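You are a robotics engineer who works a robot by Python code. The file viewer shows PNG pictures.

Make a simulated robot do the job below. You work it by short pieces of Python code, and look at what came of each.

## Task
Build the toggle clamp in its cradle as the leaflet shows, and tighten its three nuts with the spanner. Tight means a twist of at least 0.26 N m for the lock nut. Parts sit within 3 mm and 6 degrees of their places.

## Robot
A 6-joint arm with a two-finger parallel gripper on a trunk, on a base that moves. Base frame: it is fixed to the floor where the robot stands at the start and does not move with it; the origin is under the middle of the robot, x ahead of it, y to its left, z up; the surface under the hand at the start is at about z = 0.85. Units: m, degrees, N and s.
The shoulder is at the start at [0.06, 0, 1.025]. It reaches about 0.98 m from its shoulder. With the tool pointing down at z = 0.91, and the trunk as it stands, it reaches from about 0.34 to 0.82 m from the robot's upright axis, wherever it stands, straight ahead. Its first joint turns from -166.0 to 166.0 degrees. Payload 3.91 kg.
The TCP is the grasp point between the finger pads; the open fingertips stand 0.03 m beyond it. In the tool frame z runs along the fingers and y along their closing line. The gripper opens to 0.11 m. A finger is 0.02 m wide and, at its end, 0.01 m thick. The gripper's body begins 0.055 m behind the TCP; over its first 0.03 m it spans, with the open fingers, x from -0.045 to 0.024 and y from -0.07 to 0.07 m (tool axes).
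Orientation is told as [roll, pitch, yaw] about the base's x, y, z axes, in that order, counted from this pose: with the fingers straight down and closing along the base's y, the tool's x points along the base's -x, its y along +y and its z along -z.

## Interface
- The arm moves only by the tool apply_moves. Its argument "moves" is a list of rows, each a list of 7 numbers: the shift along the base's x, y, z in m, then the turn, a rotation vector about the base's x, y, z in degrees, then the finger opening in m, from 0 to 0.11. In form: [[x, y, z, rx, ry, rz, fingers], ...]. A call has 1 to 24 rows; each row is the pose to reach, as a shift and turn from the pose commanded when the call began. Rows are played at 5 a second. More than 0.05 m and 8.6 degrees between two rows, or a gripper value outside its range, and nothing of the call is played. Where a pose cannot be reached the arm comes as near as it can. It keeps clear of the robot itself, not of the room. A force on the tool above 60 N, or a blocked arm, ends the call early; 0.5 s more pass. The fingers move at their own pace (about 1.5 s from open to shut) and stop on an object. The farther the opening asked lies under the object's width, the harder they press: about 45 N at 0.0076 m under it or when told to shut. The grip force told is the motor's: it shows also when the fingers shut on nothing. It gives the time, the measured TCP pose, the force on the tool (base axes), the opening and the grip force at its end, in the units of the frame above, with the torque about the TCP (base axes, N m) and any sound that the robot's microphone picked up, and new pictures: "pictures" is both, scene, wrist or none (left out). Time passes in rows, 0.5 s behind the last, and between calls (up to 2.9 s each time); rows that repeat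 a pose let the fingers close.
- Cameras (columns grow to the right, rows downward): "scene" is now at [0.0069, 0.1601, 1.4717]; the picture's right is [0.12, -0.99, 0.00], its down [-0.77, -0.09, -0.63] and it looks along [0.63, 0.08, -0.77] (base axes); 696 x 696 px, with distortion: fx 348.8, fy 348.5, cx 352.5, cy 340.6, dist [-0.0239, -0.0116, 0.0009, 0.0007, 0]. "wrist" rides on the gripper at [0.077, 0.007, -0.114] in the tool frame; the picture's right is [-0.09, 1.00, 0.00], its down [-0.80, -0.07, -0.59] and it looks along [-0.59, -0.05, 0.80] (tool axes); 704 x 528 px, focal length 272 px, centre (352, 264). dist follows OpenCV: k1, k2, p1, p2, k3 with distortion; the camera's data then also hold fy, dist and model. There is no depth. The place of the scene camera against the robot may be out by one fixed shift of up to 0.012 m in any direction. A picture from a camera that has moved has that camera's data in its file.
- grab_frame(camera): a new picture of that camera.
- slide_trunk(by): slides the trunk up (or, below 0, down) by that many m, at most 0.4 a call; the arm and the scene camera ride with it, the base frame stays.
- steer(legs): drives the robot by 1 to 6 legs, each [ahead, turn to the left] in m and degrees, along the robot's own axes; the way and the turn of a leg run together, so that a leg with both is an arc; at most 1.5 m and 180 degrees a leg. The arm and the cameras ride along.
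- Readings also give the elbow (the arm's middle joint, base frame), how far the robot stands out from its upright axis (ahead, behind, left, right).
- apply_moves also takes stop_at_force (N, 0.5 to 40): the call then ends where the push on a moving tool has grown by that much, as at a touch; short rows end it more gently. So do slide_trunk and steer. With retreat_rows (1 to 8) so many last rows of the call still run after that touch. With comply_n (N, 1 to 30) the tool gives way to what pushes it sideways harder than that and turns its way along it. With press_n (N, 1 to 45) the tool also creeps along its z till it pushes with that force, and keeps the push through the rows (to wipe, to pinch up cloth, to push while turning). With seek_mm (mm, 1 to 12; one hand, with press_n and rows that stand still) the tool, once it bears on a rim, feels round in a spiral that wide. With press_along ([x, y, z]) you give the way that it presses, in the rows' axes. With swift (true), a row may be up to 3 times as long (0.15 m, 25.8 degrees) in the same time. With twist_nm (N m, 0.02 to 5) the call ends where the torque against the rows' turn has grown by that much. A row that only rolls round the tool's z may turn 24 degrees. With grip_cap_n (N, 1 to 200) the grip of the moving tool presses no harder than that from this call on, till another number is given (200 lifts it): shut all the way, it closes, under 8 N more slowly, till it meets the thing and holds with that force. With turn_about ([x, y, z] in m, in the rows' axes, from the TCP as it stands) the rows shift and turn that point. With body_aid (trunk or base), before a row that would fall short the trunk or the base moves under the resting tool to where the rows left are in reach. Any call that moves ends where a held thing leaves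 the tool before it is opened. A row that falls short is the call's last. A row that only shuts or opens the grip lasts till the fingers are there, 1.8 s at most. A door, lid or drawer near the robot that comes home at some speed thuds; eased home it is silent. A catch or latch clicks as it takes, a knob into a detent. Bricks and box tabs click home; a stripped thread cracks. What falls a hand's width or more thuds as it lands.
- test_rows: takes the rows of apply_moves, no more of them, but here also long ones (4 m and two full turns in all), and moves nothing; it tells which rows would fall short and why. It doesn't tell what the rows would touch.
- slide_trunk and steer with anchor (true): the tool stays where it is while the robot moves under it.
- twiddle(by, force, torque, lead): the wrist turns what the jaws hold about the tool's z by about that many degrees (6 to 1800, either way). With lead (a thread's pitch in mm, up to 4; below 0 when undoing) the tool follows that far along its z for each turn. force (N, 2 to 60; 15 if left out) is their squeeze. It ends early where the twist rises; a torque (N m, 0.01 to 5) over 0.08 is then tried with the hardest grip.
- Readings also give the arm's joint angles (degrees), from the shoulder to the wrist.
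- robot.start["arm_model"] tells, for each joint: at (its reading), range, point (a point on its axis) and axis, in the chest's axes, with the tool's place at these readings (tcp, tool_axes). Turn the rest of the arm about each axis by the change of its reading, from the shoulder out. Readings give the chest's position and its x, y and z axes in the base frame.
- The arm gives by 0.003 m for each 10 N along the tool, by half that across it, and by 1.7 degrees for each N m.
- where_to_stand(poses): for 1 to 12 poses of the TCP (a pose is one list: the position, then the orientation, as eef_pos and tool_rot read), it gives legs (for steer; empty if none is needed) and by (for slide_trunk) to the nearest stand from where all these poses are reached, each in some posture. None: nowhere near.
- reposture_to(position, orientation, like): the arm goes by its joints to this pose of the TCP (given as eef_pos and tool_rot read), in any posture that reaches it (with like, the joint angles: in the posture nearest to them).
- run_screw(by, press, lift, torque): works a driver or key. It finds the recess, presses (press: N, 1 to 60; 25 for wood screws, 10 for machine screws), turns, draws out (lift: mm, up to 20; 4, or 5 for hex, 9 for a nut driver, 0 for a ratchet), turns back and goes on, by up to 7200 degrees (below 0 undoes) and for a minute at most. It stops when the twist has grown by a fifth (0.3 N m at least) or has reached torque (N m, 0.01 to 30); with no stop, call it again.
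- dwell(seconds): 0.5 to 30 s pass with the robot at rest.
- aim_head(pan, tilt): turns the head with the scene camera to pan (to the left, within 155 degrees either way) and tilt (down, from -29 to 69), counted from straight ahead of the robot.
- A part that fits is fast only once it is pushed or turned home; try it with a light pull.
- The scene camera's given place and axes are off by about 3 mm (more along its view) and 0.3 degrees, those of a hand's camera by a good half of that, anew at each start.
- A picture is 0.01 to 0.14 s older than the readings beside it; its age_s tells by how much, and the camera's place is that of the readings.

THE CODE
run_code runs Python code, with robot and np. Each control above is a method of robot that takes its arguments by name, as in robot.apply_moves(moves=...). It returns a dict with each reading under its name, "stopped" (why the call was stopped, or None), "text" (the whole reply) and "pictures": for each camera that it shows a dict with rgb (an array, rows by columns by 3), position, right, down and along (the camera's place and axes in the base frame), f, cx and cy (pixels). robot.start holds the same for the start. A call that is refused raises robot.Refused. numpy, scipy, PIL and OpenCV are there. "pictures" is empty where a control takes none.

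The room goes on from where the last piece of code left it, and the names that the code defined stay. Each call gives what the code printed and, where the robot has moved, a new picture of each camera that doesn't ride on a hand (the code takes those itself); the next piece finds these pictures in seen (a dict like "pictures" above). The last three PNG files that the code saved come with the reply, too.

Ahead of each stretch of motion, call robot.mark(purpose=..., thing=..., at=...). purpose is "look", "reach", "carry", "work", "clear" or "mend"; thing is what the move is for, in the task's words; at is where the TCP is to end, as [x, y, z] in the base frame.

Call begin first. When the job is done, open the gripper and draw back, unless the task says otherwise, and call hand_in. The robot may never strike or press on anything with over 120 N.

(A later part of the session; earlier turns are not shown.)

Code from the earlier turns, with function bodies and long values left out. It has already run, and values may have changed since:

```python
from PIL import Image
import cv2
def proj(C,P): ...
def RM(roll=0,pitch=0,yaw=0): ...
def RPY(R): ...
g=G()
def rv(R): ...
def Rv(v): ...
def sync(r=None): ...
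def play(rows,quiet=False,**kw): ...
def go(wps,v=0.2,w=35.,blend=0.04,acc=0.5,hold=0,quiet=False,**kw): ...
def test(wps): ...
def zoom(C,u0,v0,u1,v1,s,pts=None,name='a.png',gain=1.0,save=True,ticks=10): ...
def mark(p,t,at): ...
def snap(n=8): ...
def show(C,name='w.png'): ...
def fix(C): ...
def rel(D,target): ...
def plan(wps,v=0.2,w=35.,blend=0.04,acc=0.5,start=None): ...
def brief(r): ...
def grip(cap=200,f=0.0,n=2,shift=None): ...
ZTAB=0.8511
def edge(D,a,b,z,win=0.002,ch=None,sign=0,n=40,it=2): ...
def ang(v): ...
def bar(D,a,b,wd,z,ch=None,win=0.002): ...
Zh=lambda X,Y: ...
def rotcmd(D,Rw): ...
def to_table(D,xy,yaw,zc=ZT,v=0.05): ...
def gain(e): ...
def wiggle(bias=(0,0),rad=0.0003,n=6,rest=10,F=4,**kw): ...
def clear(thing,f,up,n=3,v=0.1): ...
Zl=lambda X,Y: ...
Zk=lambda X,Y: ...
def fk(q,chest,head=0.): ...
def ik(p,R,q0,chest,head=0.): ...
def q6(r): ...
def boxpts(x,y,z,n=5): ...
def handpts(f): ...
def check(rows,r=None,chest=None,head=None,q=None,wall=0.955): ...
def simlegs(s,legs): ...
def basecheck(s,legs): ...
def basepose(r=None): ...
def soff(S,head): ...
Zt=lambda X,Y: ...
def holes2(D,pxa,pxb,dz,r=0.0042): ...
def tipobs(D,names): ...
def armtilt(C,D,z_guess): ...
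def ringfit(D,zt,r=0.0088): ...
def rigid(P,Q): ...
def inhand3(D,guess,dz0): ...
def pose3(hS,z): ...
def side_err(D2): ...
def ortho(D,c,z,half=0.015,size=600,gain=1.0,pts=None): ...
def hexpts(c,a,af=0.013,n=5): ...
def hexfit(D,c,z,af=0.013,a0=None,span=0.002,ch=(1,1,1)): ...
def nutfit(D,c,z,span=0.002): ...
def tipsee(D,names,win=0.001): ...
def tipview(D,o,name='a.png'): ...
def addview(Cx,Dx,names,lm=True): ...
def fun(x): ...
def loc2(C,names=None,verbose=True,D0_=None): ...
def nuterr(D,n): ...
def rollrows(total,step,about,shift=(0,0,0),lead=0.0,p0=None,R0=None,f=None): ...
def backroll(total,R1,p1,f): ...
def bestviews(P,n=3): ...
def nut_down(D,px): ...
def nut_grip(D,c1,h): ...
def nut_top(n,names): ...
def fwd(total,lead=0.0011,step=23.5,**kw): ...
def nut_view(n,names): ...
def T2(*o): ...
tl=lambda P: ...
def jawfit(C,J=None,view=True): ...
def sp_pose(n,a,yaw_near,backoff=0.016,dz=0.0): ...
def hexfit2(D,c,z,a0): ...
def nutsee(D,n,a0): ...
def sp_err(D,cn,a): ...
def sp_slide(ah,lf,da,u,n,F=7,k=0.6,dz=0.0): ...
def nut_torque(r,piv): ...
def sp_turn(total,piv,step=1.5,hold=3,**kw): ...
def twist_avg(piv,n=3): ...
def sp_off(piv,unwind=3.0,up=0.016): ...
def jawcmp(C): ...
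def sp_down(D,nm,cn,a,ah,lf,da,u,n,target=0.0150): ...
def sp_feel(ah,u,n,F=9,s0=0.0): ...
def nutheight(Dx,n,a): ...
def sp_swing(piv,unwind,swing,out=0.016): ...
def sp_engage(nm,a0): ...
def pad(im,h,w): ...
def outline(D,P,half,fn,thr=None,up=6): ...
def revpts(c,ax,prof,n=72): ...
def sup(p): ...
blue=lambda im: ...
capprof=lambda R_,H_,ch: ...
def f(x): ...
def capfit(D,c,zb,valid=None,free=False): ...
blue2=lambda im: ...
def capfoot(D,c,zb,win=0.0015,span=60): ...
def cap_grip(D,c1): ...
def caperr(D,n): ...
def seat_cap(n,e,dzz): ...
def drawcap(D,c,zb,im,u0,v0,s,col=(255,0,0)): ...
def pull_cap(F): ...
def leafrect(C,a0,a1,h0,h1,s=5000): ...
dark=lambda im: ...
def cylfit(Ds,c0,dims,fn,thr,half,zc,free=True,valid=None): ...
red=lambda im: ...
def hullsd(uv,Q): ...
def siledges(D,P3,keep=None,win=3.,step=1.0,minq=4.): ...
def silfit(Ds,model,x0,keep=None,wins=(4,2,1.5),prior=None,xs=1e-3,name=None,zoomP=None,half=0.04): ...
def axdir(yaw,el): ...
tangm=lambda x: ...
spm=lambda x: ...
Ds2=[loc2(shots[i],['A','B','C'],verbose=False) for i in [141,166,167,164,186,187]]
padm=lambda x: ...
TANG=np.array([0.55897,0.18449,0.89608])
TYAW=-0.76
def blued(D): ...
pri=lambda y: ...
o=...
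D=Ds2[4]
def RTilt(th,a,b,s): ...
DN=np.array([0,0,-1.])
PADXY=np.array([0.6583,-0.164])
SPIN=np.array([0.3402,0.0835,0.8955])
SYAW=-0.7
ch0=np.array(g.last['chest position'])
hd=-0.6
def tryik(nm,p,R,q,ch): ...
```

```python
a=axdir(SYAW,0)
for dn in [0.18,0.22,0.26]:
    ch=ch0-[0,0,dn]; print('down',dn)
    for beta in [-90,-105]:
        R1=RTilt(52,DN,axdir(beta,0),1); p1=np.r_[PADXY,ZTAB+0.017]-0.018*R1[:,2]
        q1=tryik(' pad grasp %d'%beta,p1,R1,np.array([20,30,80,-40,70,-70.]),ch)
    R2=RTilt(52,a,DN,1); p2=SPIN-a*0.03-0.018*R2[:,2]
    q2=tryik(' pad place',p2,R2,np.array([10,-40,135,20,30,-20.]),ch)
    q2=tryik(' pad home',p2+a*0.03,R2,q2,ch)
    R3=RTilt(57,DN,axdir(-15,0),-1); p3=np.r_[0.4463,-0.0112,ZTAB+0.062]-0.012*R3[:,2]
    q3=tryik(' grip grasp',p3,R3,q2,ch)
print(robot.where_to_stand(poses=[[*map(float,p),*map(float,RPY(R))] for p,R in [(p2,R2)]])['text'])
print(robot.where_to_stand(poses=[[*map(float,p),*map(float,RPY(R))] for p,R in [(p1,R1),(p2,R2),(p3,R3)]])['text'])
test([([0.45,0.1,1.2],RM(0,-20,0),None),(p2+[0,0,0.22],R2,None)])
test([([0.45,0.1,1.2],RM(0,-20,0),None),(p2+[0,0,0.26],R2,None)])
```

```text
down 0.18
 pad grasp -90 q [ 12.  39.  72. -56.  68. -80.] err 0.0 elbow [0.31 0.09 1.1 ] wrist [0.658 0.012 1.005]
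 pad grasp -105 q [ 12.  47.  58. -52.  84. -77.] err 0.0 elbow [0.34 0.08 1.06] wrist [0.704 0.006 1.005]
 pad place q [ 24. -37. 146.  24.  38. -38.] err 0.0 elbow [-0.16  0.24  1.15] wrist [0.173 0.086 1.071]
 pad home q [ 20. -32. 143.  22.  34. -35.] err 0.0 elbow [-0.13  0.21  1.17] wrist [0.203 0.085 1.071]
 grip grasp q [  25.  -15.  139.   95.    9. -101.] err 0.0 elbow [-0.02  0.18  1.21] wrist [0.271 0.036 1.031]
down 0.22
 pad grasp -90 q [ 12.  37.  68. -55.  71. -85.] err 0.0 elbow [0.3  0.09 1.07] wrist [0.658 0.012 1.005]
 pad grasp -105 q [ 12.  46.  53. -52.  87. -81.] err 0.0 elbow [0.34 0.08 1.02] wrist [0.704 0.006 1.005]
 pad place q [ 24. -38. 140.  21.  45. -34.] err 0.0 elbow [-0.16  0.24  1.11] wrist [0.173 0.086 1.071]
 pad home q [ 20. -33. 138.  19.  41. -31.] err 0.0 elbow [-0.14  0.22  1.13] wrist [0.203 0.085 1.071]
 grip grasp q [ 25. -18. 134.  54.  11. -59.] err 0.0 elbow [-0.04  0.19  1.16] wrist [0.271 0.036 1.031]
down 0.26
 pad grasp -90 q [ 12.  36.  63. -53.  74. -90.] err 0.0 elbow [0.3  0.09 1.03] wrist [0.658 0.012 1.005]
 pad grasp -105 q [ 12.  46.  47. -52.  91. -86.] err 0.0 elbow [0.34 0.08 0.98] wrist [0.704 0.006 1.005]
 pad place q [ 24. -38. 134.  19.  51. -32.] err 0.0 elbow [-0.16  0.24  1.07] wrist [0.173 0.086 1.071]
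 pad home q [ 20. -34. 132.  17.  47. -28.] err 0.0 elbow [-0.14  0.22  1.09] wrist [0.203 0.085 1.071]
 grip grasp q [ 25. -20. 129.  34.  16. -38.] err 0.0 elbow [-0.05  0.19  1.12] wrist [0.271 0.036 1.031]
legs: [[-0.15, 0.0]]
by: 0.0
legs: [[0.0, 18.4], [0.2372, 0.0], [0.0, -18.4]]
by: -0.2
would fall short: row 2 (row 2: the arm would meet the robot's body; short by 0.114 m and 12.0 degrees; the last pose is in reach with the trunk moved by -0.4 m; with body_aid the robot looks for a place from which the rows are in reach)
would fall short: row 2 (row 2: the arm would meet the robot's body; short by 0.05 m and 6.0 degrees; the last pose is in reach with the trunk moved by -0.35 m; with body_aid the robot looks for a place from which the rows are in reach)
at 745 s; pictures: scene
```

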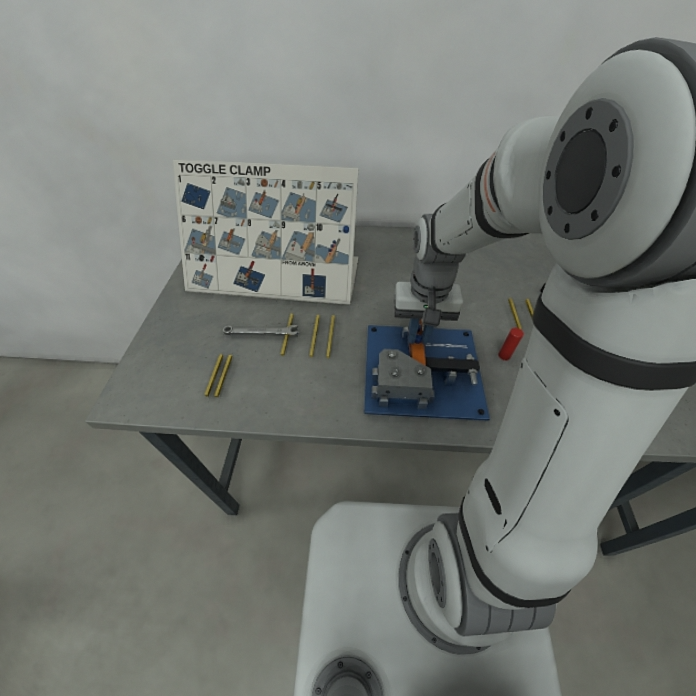

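```python
THP=54; R2=RTilt(THP,a,DN,1); p2=SPIN-a*0.04-0.018*R2[:,2]
for d,h in [(0.10,0.15),(0.13,0.15),(0.16,0.12),(0.16,0.15),(0.13,0.18)]:
    ch=ch0-[d,0,h]; print('back',d,'down',h)
    q2=tryik(' pad place',p2,R2,np.array([10,-20,135,20,30,-20.]),ch)
    test([([0.48,0.1,1.1],RM(0,-15,0),None),(p2+[d,0,h+0.03],R2,None),(p2+[d,0,h],R2,None),(p2+[d+0.04,0,h],R2,None)])
    for beta in [-10,30,70]:
        R3=RTilt(58,DN,axdir(beta,0),-1); p3=np.r_[0.4463,-0.0112,ZTAB+0.063]-0.012*R3[:,2]
        q3=tryik('  grip grasp %d'%beta,p3,R3,np.array([20,0,120,60,30,-60.]),ch)
    for fw in [0.03,0.06]:
        at=-axdir(TYAW,0); R4=RTilt(58,at,DN,-1); p4=TANG-at*0.072-0.012*R4[:,2]
        q4=tryik('  grip place fw %.2f'%fw,p4,R4,np.array([0,50,60,0,100,0.]),ch0+[fw,0,-h])
```

```text
back 0.1 down 0.15
 pad place q [ 15. -19. 140.  20.  26. -30.] err 0.0 elbow [-0.16  0.17  1.23] wrist [0.169 0.086 1.076]
would fall short: row 2, 3 (row 2: the arm would meet the robot's body; short by 0.022 m and 5.0 degrees; another posture of the arm reaches the last pose; with body_aid the robot looks for a place from which the rows are in reach)
  grip grasp -10 q [  21.    2.  129.  130.   12. -136.] err 0.0 elbow [-0.02  0.13  1.24] wrist [0.265 0.021 1.029]
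  grip grasp 30 q [  35.   12.  116.   75.   53. -116.] err 0.0 elbow [0.03 0.08 1.23] wrist [ 0.287 -0.103  1.029]
  grip grasp 70 q [  36.   28.   92.   54.   87. -123.] err 0.0 elbow [0.11 0.02 1.18] wrist [ 0.383 -0.184  1.029]
  grip place fw 0.03 q [ -3.  45.  53.   2. 114.   4.] err 0.0 elbow [0.37 0.16 1.1 ] wrist [0.746 0.182 1.08 ]
  grip place fw 0.06 q [ -3.  39.  64.   2. 109.   4.] err 0.0 elbow [0.38 0.16 1.13] wrist [0.746 0.182 1.08 ]
back 0.13 down 0.15
 pad place q [ 13. -14. 136.  19.  24. -28.] err 0.0 elbow [-0.16  0.16  1.24] wrist [0.169 0.086 1.076]
every row is in reach
  grip grasp -10 q [  19.    5.  124.  132.   11. -138.] err 0.0 elbow [-0.03  0.12  1.24] wrist [0.265 0.021 1.029]
  grip grasp 30 q [  33.   15.  112.   75.   52. -114.] err 0.0 elbow [0.02 0.07 1.22] wrist [ 0.287 -0.103  1.029]
  grip grasp 70 q [  34.   31.   86.   55.   87. -121.] err 0.0 elbow [0.1  0.01 1.17] wrist [ 0.383 -0.184  1.029]
  grip place fw 0.03 q [ -3.  45.  53.   2. 114.   4.] err 0.0 elbow [0.37 0.16 1.1 ] wrist [0.746 0.182 1.08 ]
  grip place fw 0.06 q [ -3.  39.  64.   2. 109.   4.] err 0.0 elbow [0.38 0.16 1.13] wrist [0.746 0.182 1.08 ]
back 0.16 down 0.12
 pad place q [ 12.  -7. 135.  22.  18. -31.] err 0.0 elbow [-0.14  0.15  1.27] wrist [0.169 0.086 1.076]
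every row is in reach
  grip grasp -10 q [  18.   12.  122.  148.   13. -153.] err 0.0 elbow [-0.01  0.11  1.26] wrist [0.265 0.021 1.029]
  grip grasp 30 q [  31.   20.  109.   78.   50. -117.] err 0.0 elbow [0.02 0.06 1.23] wrist [ 0.287 -0.103  1.029]
  grip grasp 70 q [  33.   36.   83.   56.   85. -121.] err 0.0 elbow [0.1  0.   1.17] wrist [ 0.383 -0.184  1.029]
  grip place fw 0.03 q [ -3.  46.  57.   2. 109.   4.] err 0.0 elbow [0.38 0.16 1.12] wrist [0.746 0.182 1.08 ]
  grip place fw 0.06 q [ -3.  40.  67.   2. 105.   4.] err 0.0 elbow [0.38 0.16 1.15] wrist [0.746 0.182 1.08 ]
back 0.16 down 0.15
 pad place q [ 12. -10. 132.  17.  23. -25.] err 0.0 elbow [-0.16  0.16  1.24] wrist [0.169 0.086 1.076]
every row is in reach
  grip grasp -10 q [  18.    9.  120.  133.    9. -137.] err 0.0 elbow [-0.03  0.12  1.23] wrist [0.265 0.021 1.029]
  grip grasp 30 q [  31.   18.  107.   75.   51. -111.] err 0.0 elbow [0.01 0.07 1.21] wrist [ 0.287 -0.103  1.029]
  grip grasp 70 q [  33.   34.   81.   56.   87. -118.] err 0.0 elbow [0.09 0.01 1.15] wrist [ 0.383 -0.184  1.029]
  grip place fw 0.03 q [ -3.  45.  53.   2. 114.   4.] err 0.0 elbow [0.37 0.16 1.1 ] wrist [0.746 0.182 1.08 ]
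  grip place fw 0.06 q [ -3.  39.  64.   2. 109.   4.] err 0.0 elbow [0.38 0.16 1.13] wrist [0.746 0.182 1.08 ]
back 0.13 down 0.18
 pad place q [ 13. -16. 133.  15.  29. -24.] err 0.0 elbow [-0.17  0.17  1.21] wrist [0.169 0.086 1.076]
would fall short: row 2, 3 (row 2: the arm would meet the robot's body; short by 0.007 m and 2.0 degrees; another posture of the arm reaches the last pose; with body_aid the robot looks for a place from which the rows are in reach)
  grip grasp -10 q [  19.    3.  122.  107.    9. -112.] err 0.0 elbow [-0.04  0.13  1.21] wrist [0.265 0.021 1.029]
  grip grasp 30 q [  33.   13.  109.   72.   53. -108.] err 0.0 elbow [0.01 0.08 1.19] wrist [ 0.287 -0.103  1.029]
  grip grasp 70 q [  34.   29.   84.   55.   89. -118.] err 0.0 elbow [0.09 0.02 1.14] wrist [ 0.383 -0.184  1.029]
  grip place fw 0.03 q [ -3.  45.  48.   2. 118.   4.] err 0.0 elbow [0.37 0.16 1.07] wrist [0.746 0.182 1.08 ]
  grip place fw 0.06 q [ -3.  39.  60.   2. 113.   4.] err 0.0 elbow [0.38 0.16 1.1 ] wrist [0.746 0.182 1.08 ]
at 745 s; pictures: scene
```

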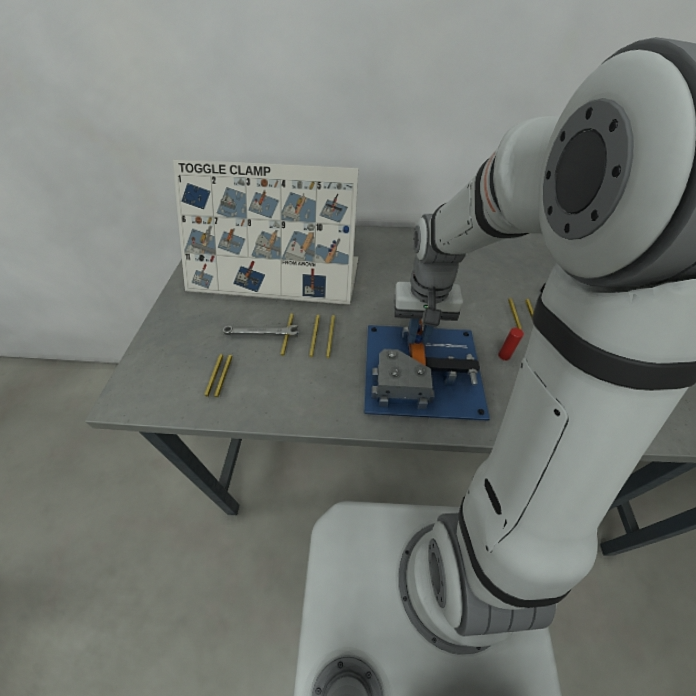

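```python
R1=RTilt(THP,DN,axdir(-90,0),1); HZP=0.0185; p1=np.r_[PADXY,ZTAB+0.0175]-HZP*R1[:,2]
p=np.r_[g.p[:2],0.9442]
def slerp(Ra,Rb,t): return Rv(rv(Rb@Ra.T)*t)@Ra
wps=[(p+[0,0,0.035],None,0.03),([0.55,0.03,1.0],slerp(g.R,R1,0.5),0.042),(p1+[0,0.01,0.07],R1,None),(p1+[0,0,0.03],None,None)]
rows=plan(wps,v=[0.12,0.2,0.2,0.09],w=42,start=(p,g.R,0.03)); check(rows); rt=test(wps)
if 'every row' in rt['text']:
    mark('clear','blue cap',p+[0,0,0.035])
    play([(p,g.R,0.03)]*2,quiet=True)
    mark('reach','rubber pad',p1)
    r=play(rows)
    C=snap(); D=fix(C); print(D['tcp'][0],RPY(D['tcp'][1]))
    PADD=[0.0109,0.0218,0.002]
    padm2=lambda x:revpts(np.r_[x[:2],ZTAB],[0,0,1],capprof(*PADD))
    print(silfit([D],padm2,PADXY,name='a.png',half=0.03)); Image.fromarray(C['rgb']).save('w.png')
```

```text
{'-ikerr': (-0.0, 18), 'elbow': (79.847, 15), '-elbow': (-124.601, 0), 'upper': (0.4, 18), 'wall': (0.227, 18), 'fore': (0.2, 9), 'wrist': (0.2, 9), 'fing': (0.197, 0), 'body': (0.189, 0), 'z body': (0.055, 18), 'cam': (0.304, 0), 'z cam': (0.163, 18)} q [ 11.  48.  80. -66.  60. -62.]
every row is in reach
t 750.1 pos [0.6587, -0.1496, 0.9098] rot [-0.1, 53.9, 90.2] F [0.8, -0.4, 0.2] T [0.0, -0.01, 0.0] gap 0.0417 gf 0.2 stop 
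[ 0.65921342 -0.14832498  0.9094414 ] [-0.16473259 53.94417145 90.2045191 ]
(array([ 0.6587425, -0.1627935]), array([0.1]), [115])
at 750 s; pictures: scene, a.png, w.png
```

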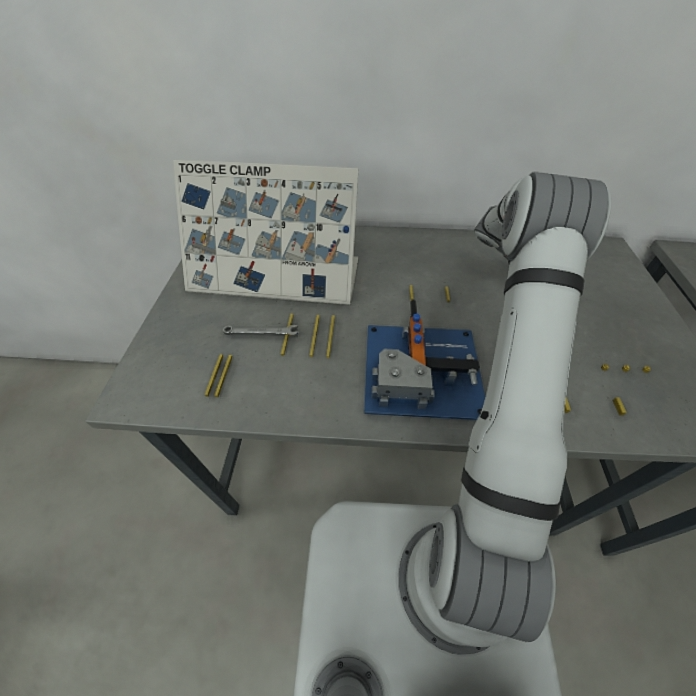

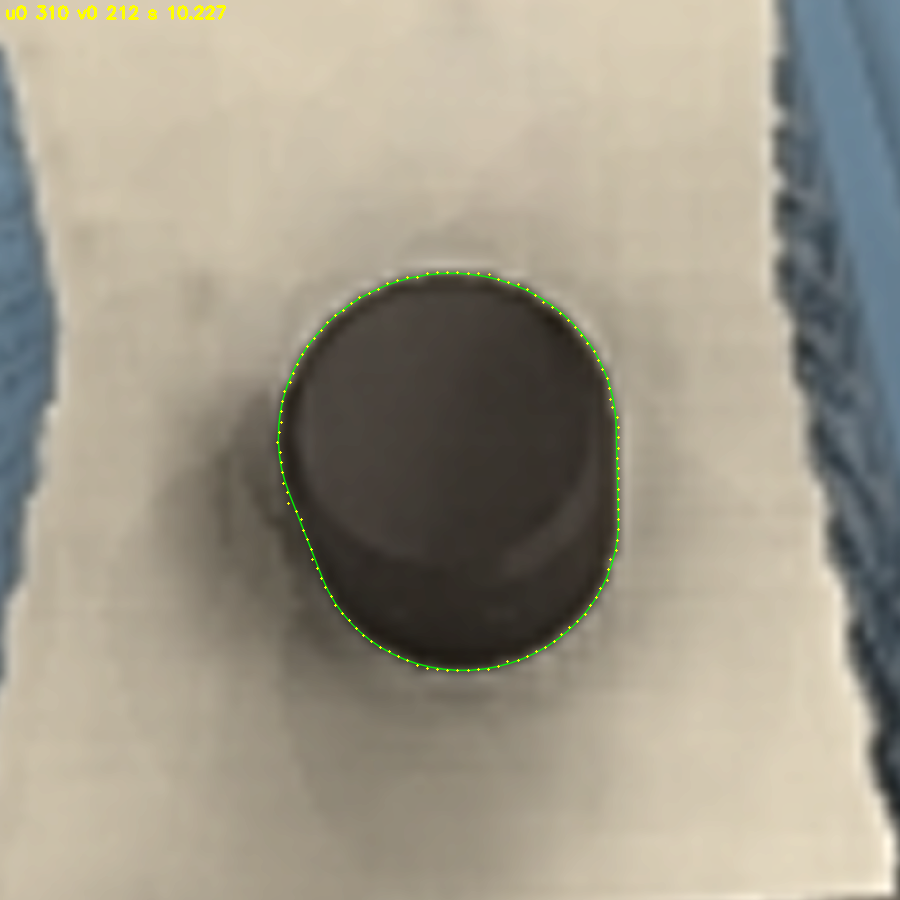

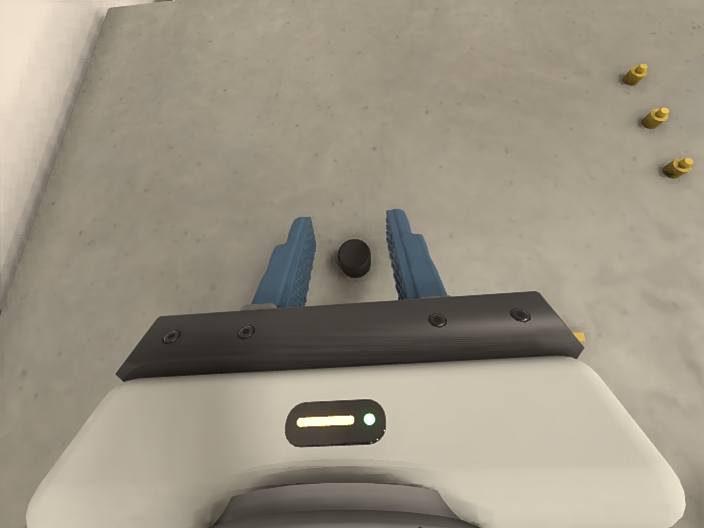

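```python
cp=silfit([D],padm2,PADXY)[0]
tg=rel(D,np.r_[cp,ZTAB+0.0178]-HZP*R1[:,2]); Rg=rotcmd(D,R1)
r=go([(tg,Rg,None)],v=0.025,acc=0.3,stop_at_force=4)
C=snap(); D=fix(C); pT,RT=D['tcp']; o=silfit([D],padm2,cp,name='a.png',half=0.03); cp=o[0]; print(o,pT,RPY(RT))
print('pad axis point at 17.8 mm, in tool',RT.T@(np.r_[cp,ZTAB+0.0178]-pT)*1000,'tip corner above table',(pT+RT@[-0.01,0,0.0289])[2]-ZTAB)
```

```text
t 752.0 pos [0.6581, -0.1485, 0.8786] rot [-0.1, 53.9, 89.7] F [0.3, 0.1, 0.5] T [0.02, 0.0, -0.02] gap 0.0417 gf 0.0 stop 
(array([ 0.6581287, -0.1632283]), array([0.1]), [136]) [ 0.65787435 -0.14777906  0.87888161] [-5.67767673e-02  5.38842109e+01  8.97374094e+01]
pad axis point at 17.8 mm, in tool [ 1.0418691 -0.3069476 18.3629067] tip corner above table 0.002669135463771788
at 752 s; pictures: scene, a.png
```

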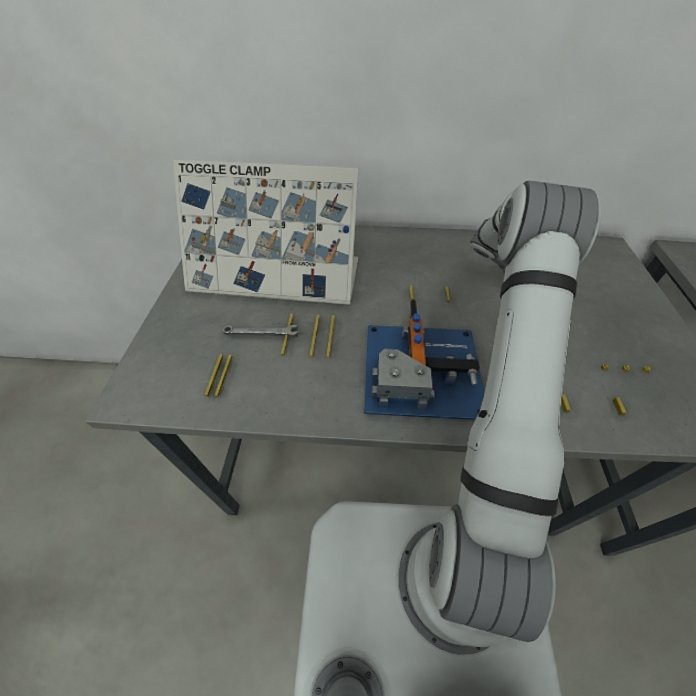

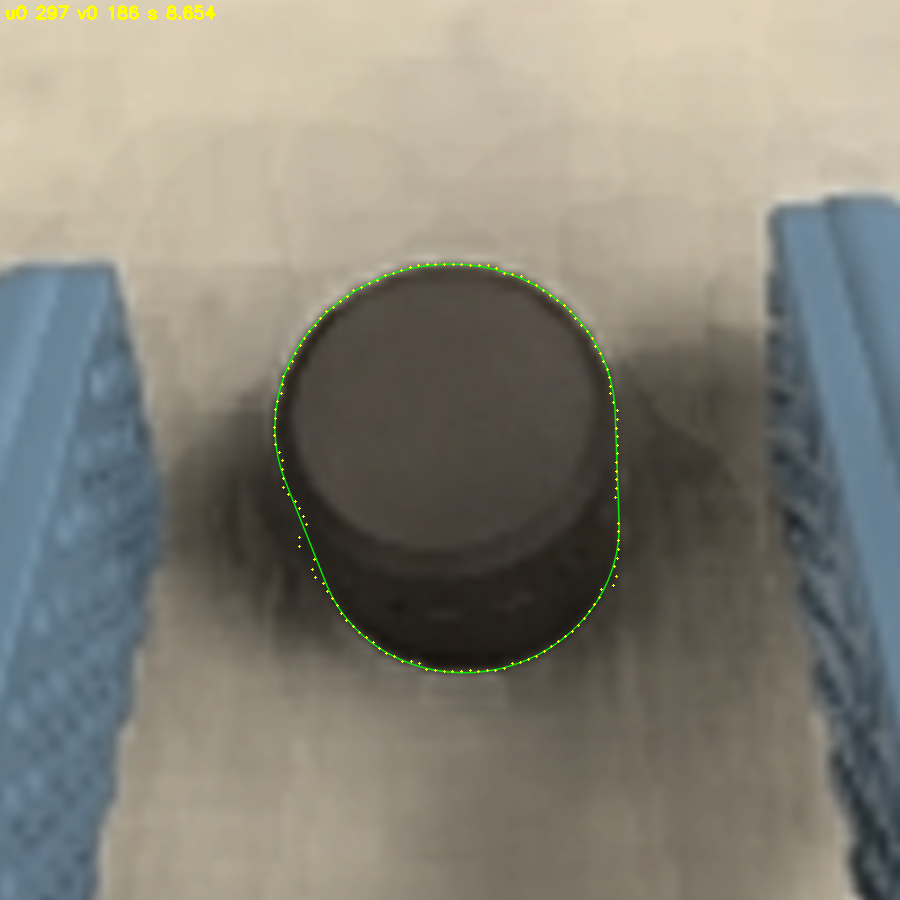

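```python
Dpre=D; r=grip(200,0.0,2)
C=snap(); D=fix(C); pT,RT=D['tcp']
def nofing(D,w):
    pT,RT=D['tcp']; return lambda X,Q:np.abs((X-pT)@RT[:,1])<w
o=silfit([D],padm2,cp,keep=nofing(D,0.009),wins=(2.5,1.5),name='a.png',half=0.03); cp=o[0]; print(o,pT,RPY(RT))
hM=RT.T@(np.r_[cp,ZTAB]-pT); hA=RT.T@DN; print('mouth in tool',hM*1000,'axis',hA); Dheld=D
```

```text
t 753.0 pos [0.6586, -0.1485, 0.8783] rot [0.1, 53.9, 89.8] F [-0.9, -0.4, 0.4] T [0.02, 0.02, 0.01] gap 0.0207 gf 45.2 stop 
    mean force: [0.07, -0.19, 0.16]
(array([ 0.65818396, -0.16321291]), array([0.1]), [71]) [ 0.65835401 -0.14776289  0.87859667] [5.86879096e-02 5.38994497e+01 8.98008183e+01]
mouth in tool [-13.11336423   0.08695546  28.68503187] axis [-8.07984225e-01 -6.03520054e-04  5.89203808e-01]
at 753 s; pictures: scene, a.png
```

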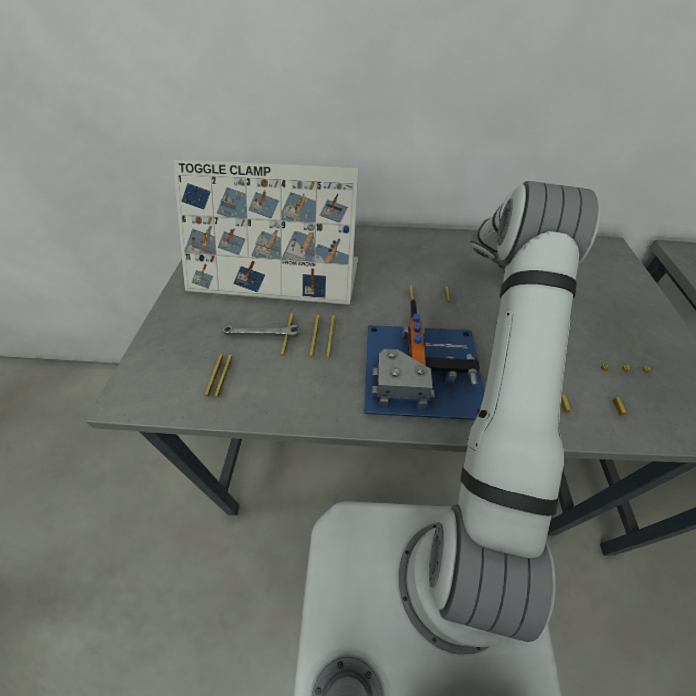

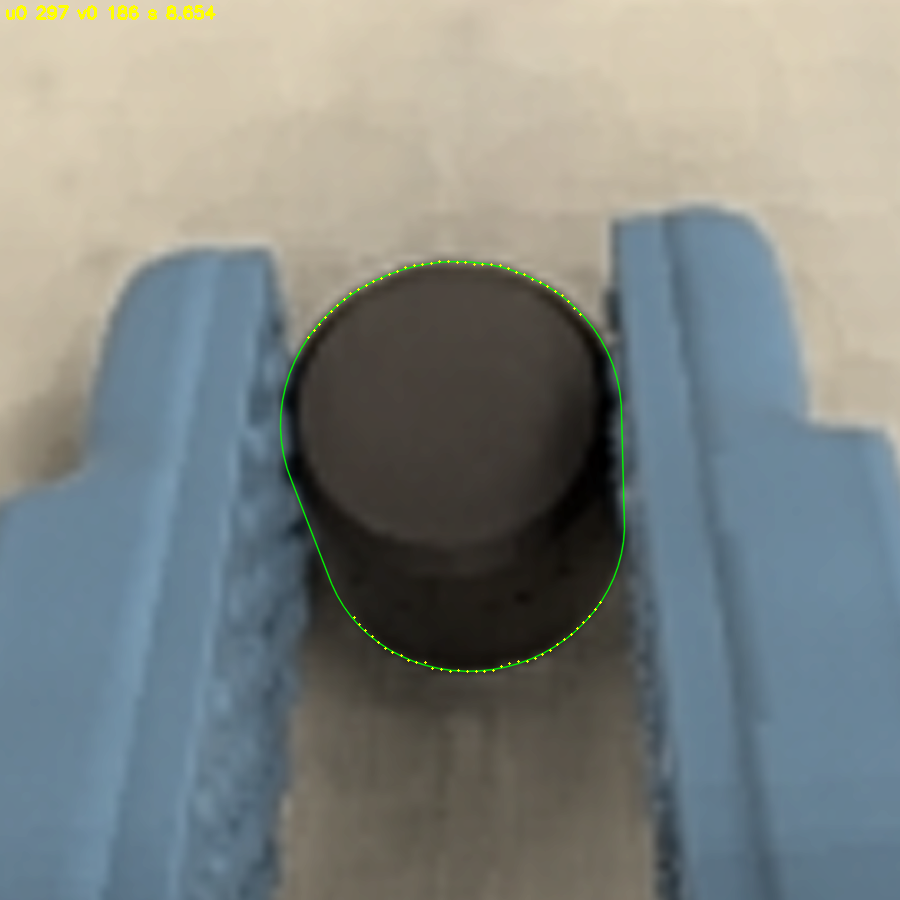

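```python
def Rfor(a,hA,up=DN):
    """tool orientation that turns the in-hand axis hA to a, with the closing line level"""
    y=np.array([0,1.,0]); y=y-hA*(y@hA); y/=np.linalg.norm(y); A_=np.c_[hA,y,np.cross(hA,y)]
    Y=np.cross([0,0,1.],a); Y/=np.linalg.norm(Y); Y*=np.sign(Y[1]); return np.c_[a,Y,np.cross(a,Y)]@A_.T
a=axdir(SYAW,0); R2=Rfor(a,hA); print(RPY(R2))
ph=SPIN-a*0.012+[0,0,0.042]-R2@hM; pe=ph+0.16*axdir(hd,0)+[0,0,0.14]; print(ph,pe)
p=g.p.copy()
wps=[(p+[0,0,0.04],None,None),([0.60,-0.07,1.0],slerp(g.R,R2,0.35),None),(pe,R2,None)]
rows=plan(wps,v=[0.12,0.2,0.2],w=42)
q=q6(g.last)
for i,(pp,RR,ff) in enumerate(rows):
    q,e=ik(pp,RR,q,np.array(g.last['chest position']),hd)
    if i%2==0 or i==len(rows)-1: print(i,q.round(0))
check(rows); rt=test(wps)
```

```text
[  0.         -36.10053596  -0.66542085]
[0.30070501 0.08387899 0.95295061] [0.46069624 0.0822035  1.09295061]
0 [ 11.  51.  80. -67.  60. -60.]
2 [ 11.  47.  80. -63.  61. -62.]
4 [ 11.  41.  83. -53.  60. -58.]
6 [ 11.  34.  87. -41.  59. -53.]
8 [ 12.  26.  92. -30.  56. -47.]
10 [ 12.  18. 100. -20.  51. -41.]
12 [ 13.  10. 108.  -9.  45. -35.]
14 [ 13.   2. 116.   1.  38. -30.]
16 [ 12.  -7. 124.  11.  31. -25.]
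18 [ 12. -10. 127.  14.  28. -22.]
{'-ikerr': (-0.0, 18), 'elbow': (79.865, 1), '-elbow': (-127.158, 18), 'upper': (0.389, 0), 'wall': (0.226, 0), 'fore': (0.251, 0), 'wrist': (0.251, 3), 'fing': (0.3, 18), 'body': (0.281, 12), 'z body': (0.03, 0), 'cam': (0.378, 3), 'z cam': (0.137, 0)} q [ 12. -10. 127.  14.  28. -22.]
every row is in reach
at 753 s; pictures: scene
```

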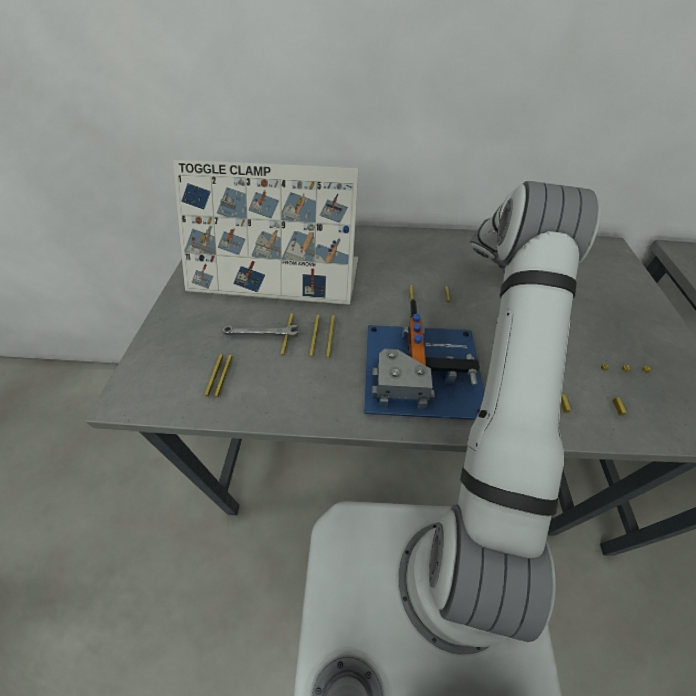

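```python
mark('carry','rubber pad',SPIN-a*0.004-R2@hM)
r=play(rows)
assert not r['stopped']
r=robot.steer(legs=[[-0.16,0]]); g.last=r; sync(r); brief(r); print(r['chest position'])
if not r['stopped'] and np.linalg.norm(g.p[:2]-ph[:2])<0.015:
    r=robot.slide_trunk(by=-0.14); g.last=r; sync(r); brief(r); print(r['chest position'],r['joint angles'])
    C=snap(); D=fix(C); print(D['tcp'][0],RPY(D['tcp'][1])); Image.fromarray(C['rgb']).resize((1408,1056),Image.LANCZOS).save('w.png')
```

```text
t 757.2 pos [0.4601, 0.0827, 1.0927] rot [-0.4, -36.0, -0.6] F [-0.2, -0.4, 0.4] T [0.03, -0.02, 0.0] gap 0.0207 gf 45.1 stop 
t 759.1 pos [0.2997, 0.0836, 1.0914] rot [-0.5, -36.4, -0.7] F [-0.2, 0.0, -0.2] T [-0.01, -0.01, 0.02] gap 0.0207 gf 45.5 stop 
[-0.1887, 0.1508, 0.9908]
t 761.4 pos [0.3012, 0.083, 0.9537] rot [-0.5, -36.4, -0.7] F [-0.4, 0.4, 0.9] T [-0.01, -0.01, 0.04] gap 0.0207 gf 44.9 stop 
[-0.1887, 0.1522, 0.8532] [11.3, -10.0, 0.0, 127.3, 13.7, 27.4, -21.3]
[0.30060161 0.08406809 0.95331895] [ -0.39047106 -36.3838102   -0.68279374]
at 761 s; pictures: scene, w.png
```

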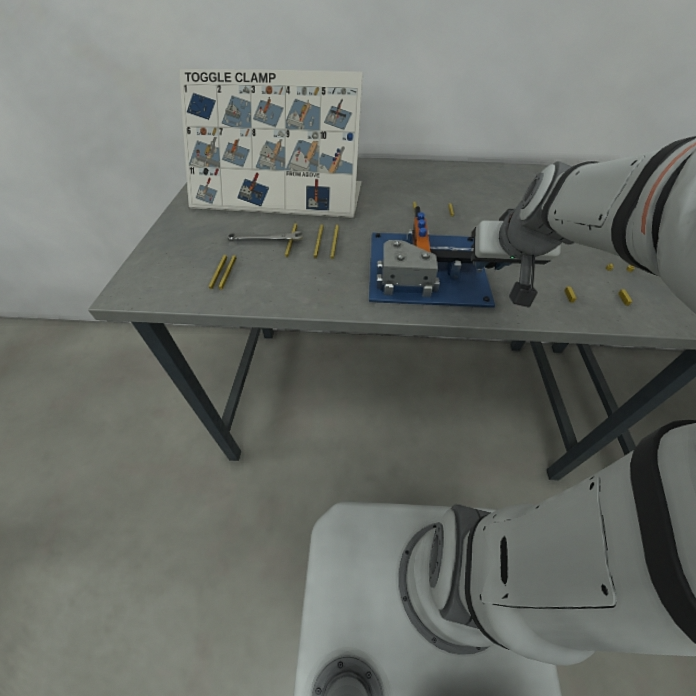

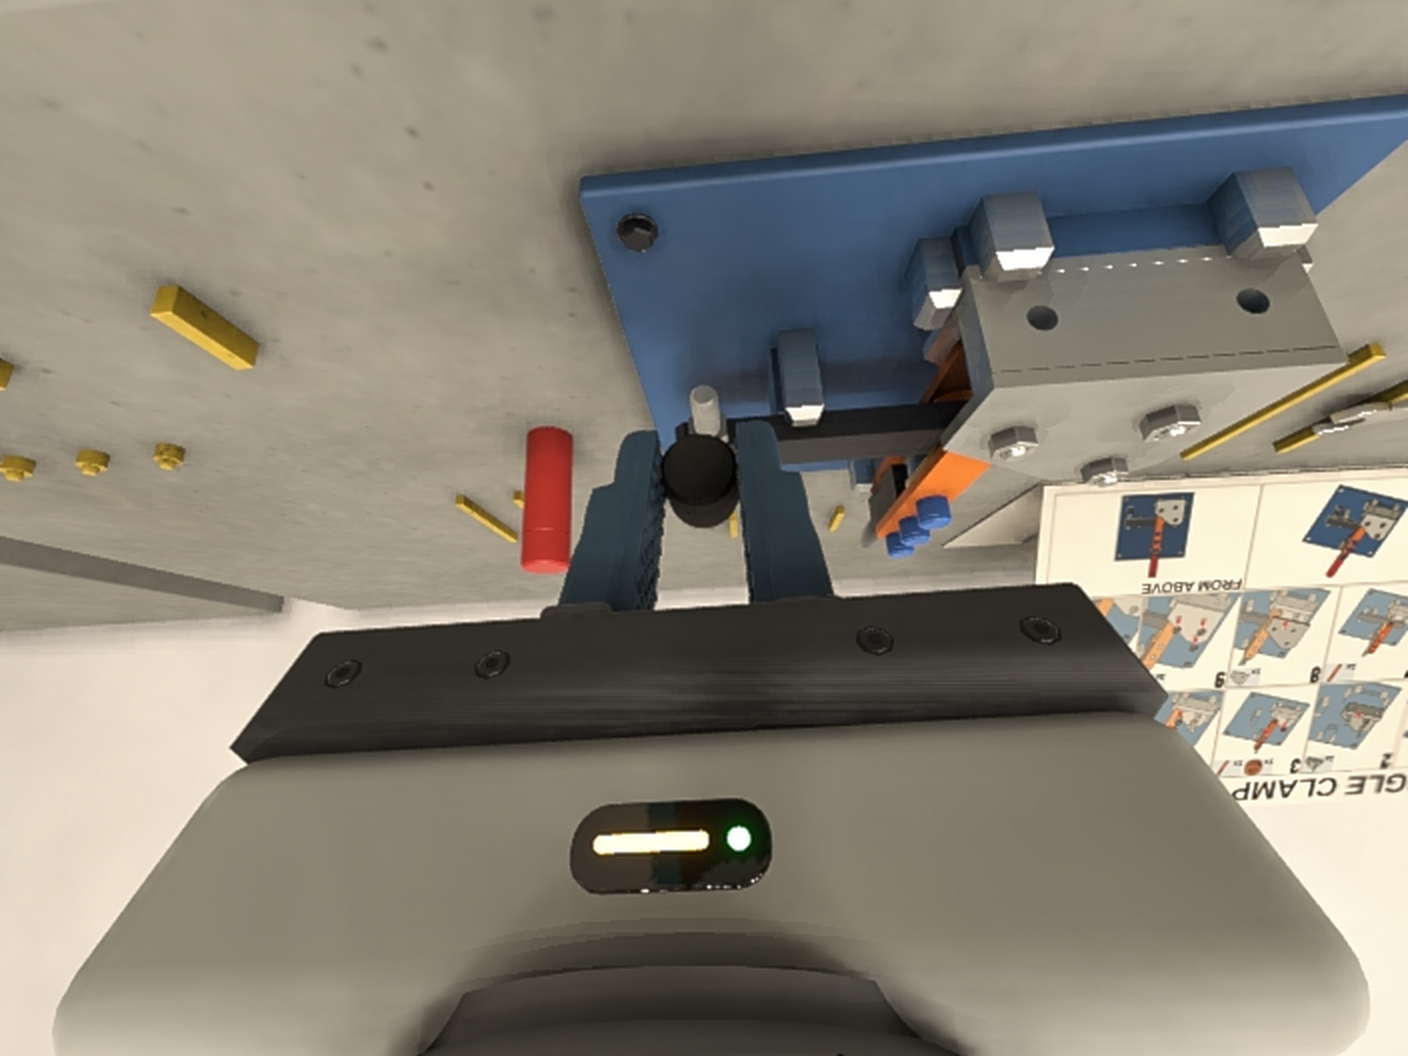

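```python
Dh=D; pT,RT=D['tcp']
SPD=[0.00495,0.0026,0.0014]
spm2=lambda x:revpts(np.array([0.3402,x[0],x[1]]),a,[(SPD[0]-SPD[2],0),(SPD[0],SPD[1]),(SPD[0],0.024)])
kp=lambda X,Q:X[:,0]<0.356
o1=silfit([D],spm2,SPIN[1:],keep=kp,wins=(3,2,1.2),name='a.png',half=0.022); print(o1)
print(silfit([blued(D)],spm2,SPIN[1:],keep=kp,wins=(3,2,1.2)))
Image.fromarray(np.hstack([zoom(E,320,195,385,275,10,save=False,gain=2.0) for E in (Dheld,Dh)])).save('b.png')
def inhand(D,hM,hA,dims,w,name=None):
    pT,RT=D['tcp']; e1=np.cross(hA,[0,1,0])
    m=lambda x:revpts(pT+RT@(hM+x[0]*e1+x[1]*np.array([0,1,0])),-RT@hA,capprof(*dims))
    return silfit([D],m,[0,0],keep=nofing(D,w),wins=(2.5,1.5),name=name,half=0.025)
print(inhand(Dheld,hM,hA,PADD,0.009),inhand(D,hM,hA,PADD,0.009))
```

```text
(array([0.08432008, 0.89556284]), array([0.11]), [39])
(array([0.08412152, 0.89526864]), array([0.26]), [39])
(array([-9.94367264e-07,  1.03151750e-06]), array([0.1]), [71]) (array([4.90529019e-05, 2.50925297e-05]), array([0.18]), [71])
at 761 s; pictures: a.png, b.png
```

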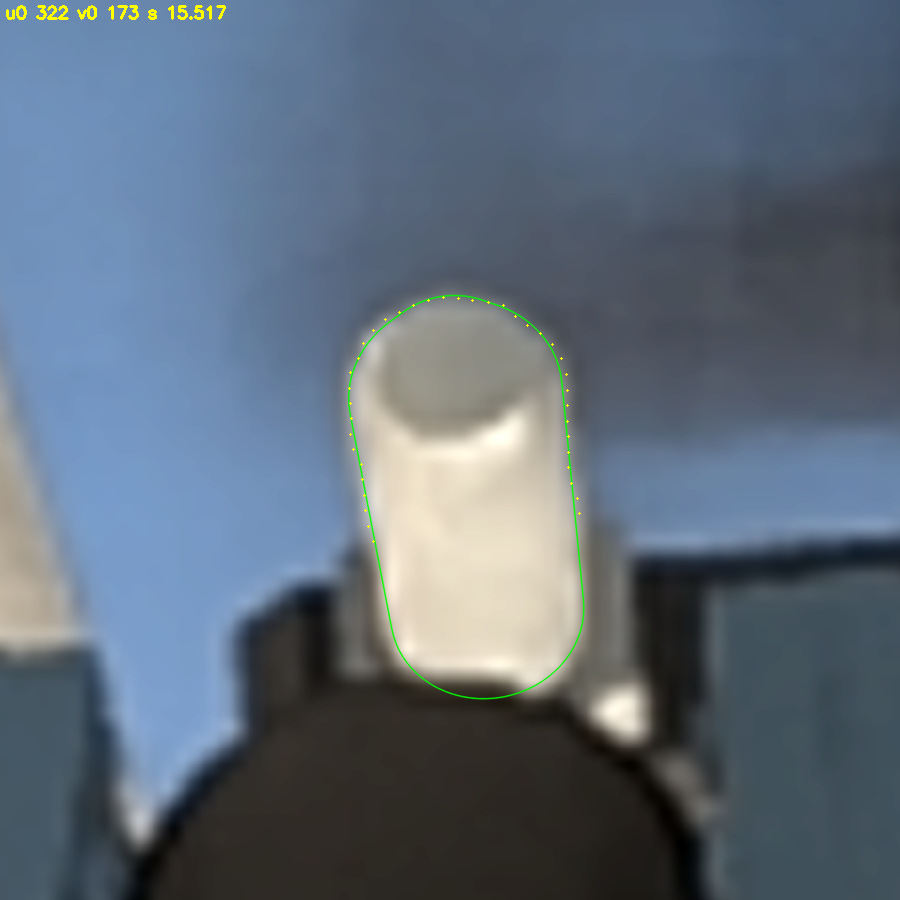

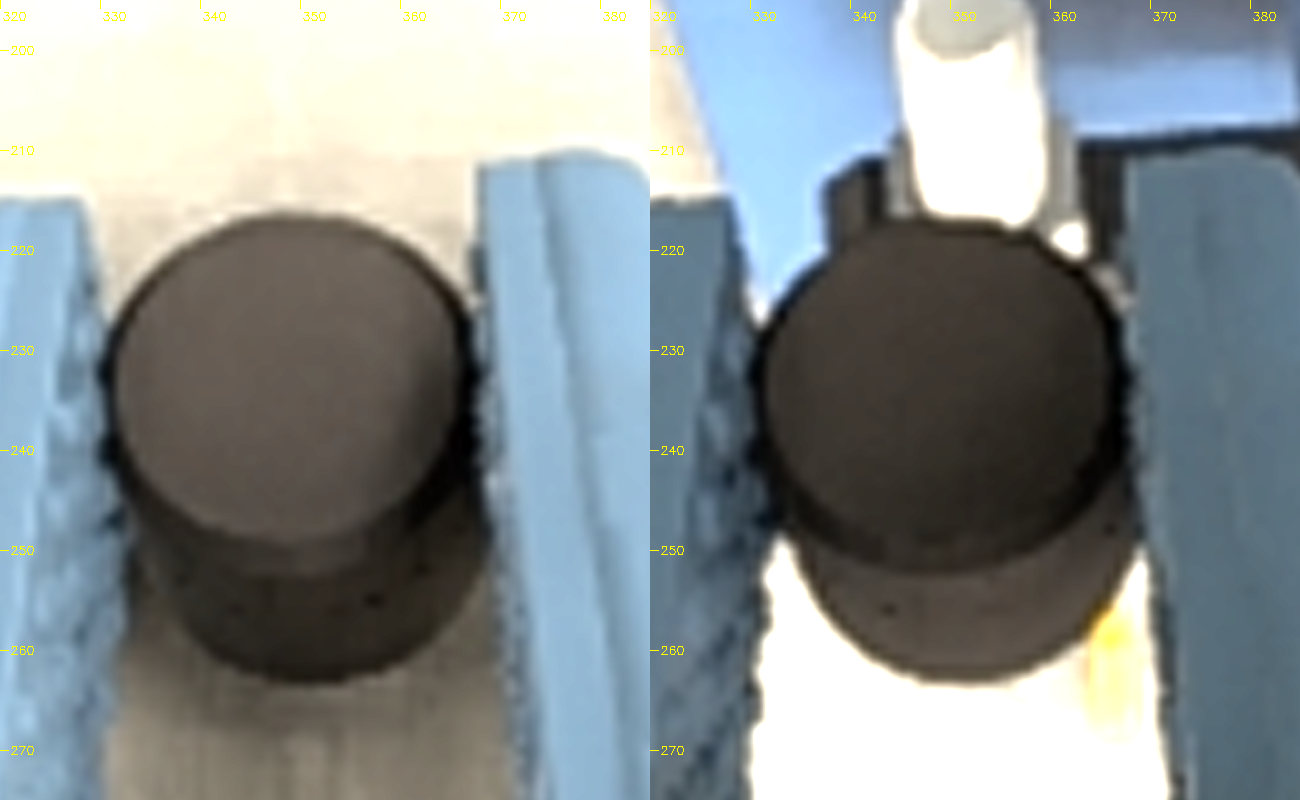

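```python
SPIN=np.array([0.3402,0.0843,0.8955])
Rg=rotcmd(Dh,R2); tg=rel(Dh,SPIN-a*0.005-R2@hM)
r=go([(np.r_[tg[0]-0.004,tg[1],tg[2]+0.006],Rg,None),(tg,None,None)],v=[0.06,0.03],acc=0.35)
C=snap(); D=fix(C); pT,RT=D['tcp']
def axerr(D,P,a,hM,hA):
    pT,RT=D['tcp']; m=pT+RT@hM; d=P-m; s=d@a; lat=d-s*a; ax=RT@hA
    print('gap to tip %.2f mm, sideways error (y,z) %.2f %.2f mm, axis error deg (y,z)'%(s*1000,lat[1]*1000,lat[2]*1000),np.degrees(a-ax)[1:].round(2)); return s,lat
axerr(D,SPIN,a,hM,hA); show(C)
```

```text
t 763.0 pos [0.308, 0.085, 0.9094] rot [0.3, -36.2, -1.0] F [-0.3, -0.1, 0.5] T [0.01, 0.02, 0.01] gap 0.0207 gf 45.0 stop 
gap to tip 5.08 mm, sideways error (y,z) 0.04 1.35 mm, axis error deg (y,z) [ 0.17 -0.15]
at 763 s; pictures: scene, w.png
```

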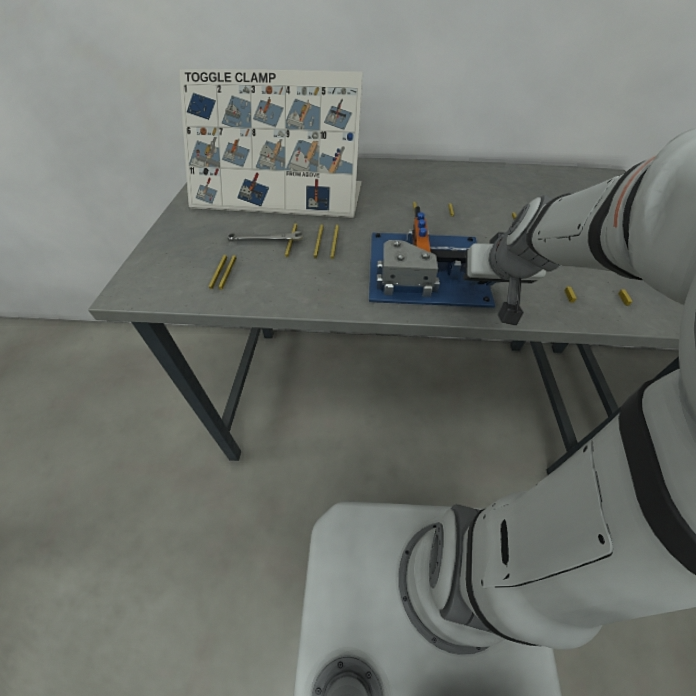

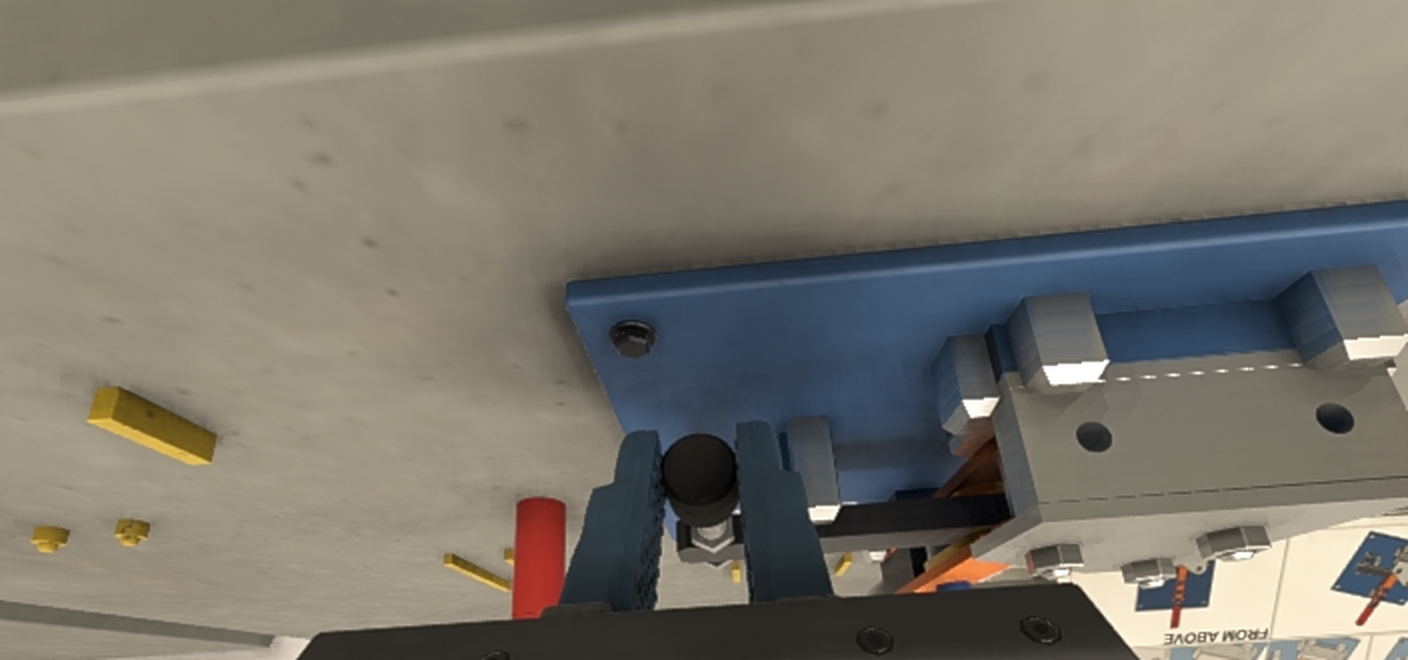

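```python
def front(D,c,hw,hh,s=20000,gain=1.5,pts=()):
    W,H=int(2*hw*s),int(2*hh*s); Y=c[1]+hw-(np.arange(W)+.5)/s; Z=c[2]+hh-(np.arange(H)+.5)/s; YY,ZZ=np.meshgrid(Y,Z)
    XX=c[0]-(YY-c[1])*np.tan(np.radians(SYAW))
    uv=proj(D,np.c_[XX.ravel(),YY.ravel(),ZZ.ravel()]).astype(np.float32).reshape(H,W,2)
    im=cv2.convertScaleAbs(cv2.remap(D['rgb'],uv[...,0],uv[...,1],cv2.INTER_CUBIC),alpha=gain)
    for y,z,r_ in pts: cv2.circle(im,(int((c[1]+hw-y)*s),int((c[2]+hh-z)*s)),max(int(r_*s),2),(255,0,0),1,cv2.LINE_AA)
    return im
pts=[(0.084,0.8955,0.005),(0.084,0.8955,0)]
A_=front(D,[0.365,0.084,0.8955],0.018,0.018,pts=pts); B_=front(Dh,[0.365,0.084,0.8955],0.018,0.018,pts=pts)
Image.fromarray(np.hstack([A_,B_])).save('a.png')
A_=front(D,[0.371,0.12,0.8955],0.06,0.016,12000,2.2); B_=front(Dh,[0.371,0.12,0.8955],0.06,0.016,12000,2.2)
for im in (A_,B_):
    for z in (0.888,0.904): im[int((0.8955+0.016-z)*12000),::6]=(255,0,0)
Image.fromarray(np.vstack([A_,B_])).save('b.png')
def blob(D,u,v,h=14):
    im=D['rgb'][v-h:v+h+1,u-h:u+h+1].astype(float).sum(2); bg=np.median(np.r_[im[0],im[-1],im[:,0],im[:,-1]]); w=np.clip((bg-im)/(0.35*bg),0,1); w[w<0.3]=0
    yy,xx=np.mgrid[-h:h+1,-h:h+1]; return np.array([u+(w*xx).sum()/w.sum(),v+(w*yy).sum()/w.sum()])
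for (u0,v0),(u1,v1) in [((521,159),(547,218)),((626,150),(667,209))]:
    out=[]
    for E,u,v in ((Dh,u0,v0),(D,u1,v1)):
        uv=blob(E,u,v); d=E['along']+E['right']*(uv[0]-352)/272+E['down']*(uv[1]-264)/272; out.append((E['position'],d))
    for X in (0.312,0.316): print(X,[(p_+d*(X-p_[0])/d[0]).round(4) for p_,d in out])
```

```text
0.312 [array([0.312 , 0.1861, 0.8966]), array([0.312 , 0.1869, 0.8962])]
0.316 [array([0.316 , 0.1887, 0.8938]), array([0.316 , 0.1897, 0.8945])]
0.312 [array([0.312 , 0.2439, 0.8969]), array([0.312 , 0.2448, 0.8964])]
0.316 [array([0.316 , 0.2481, 0.8941]), array([0.316 , 0.2492, 0.8947])]
at 763 s; pictures: a.png, b.png
```

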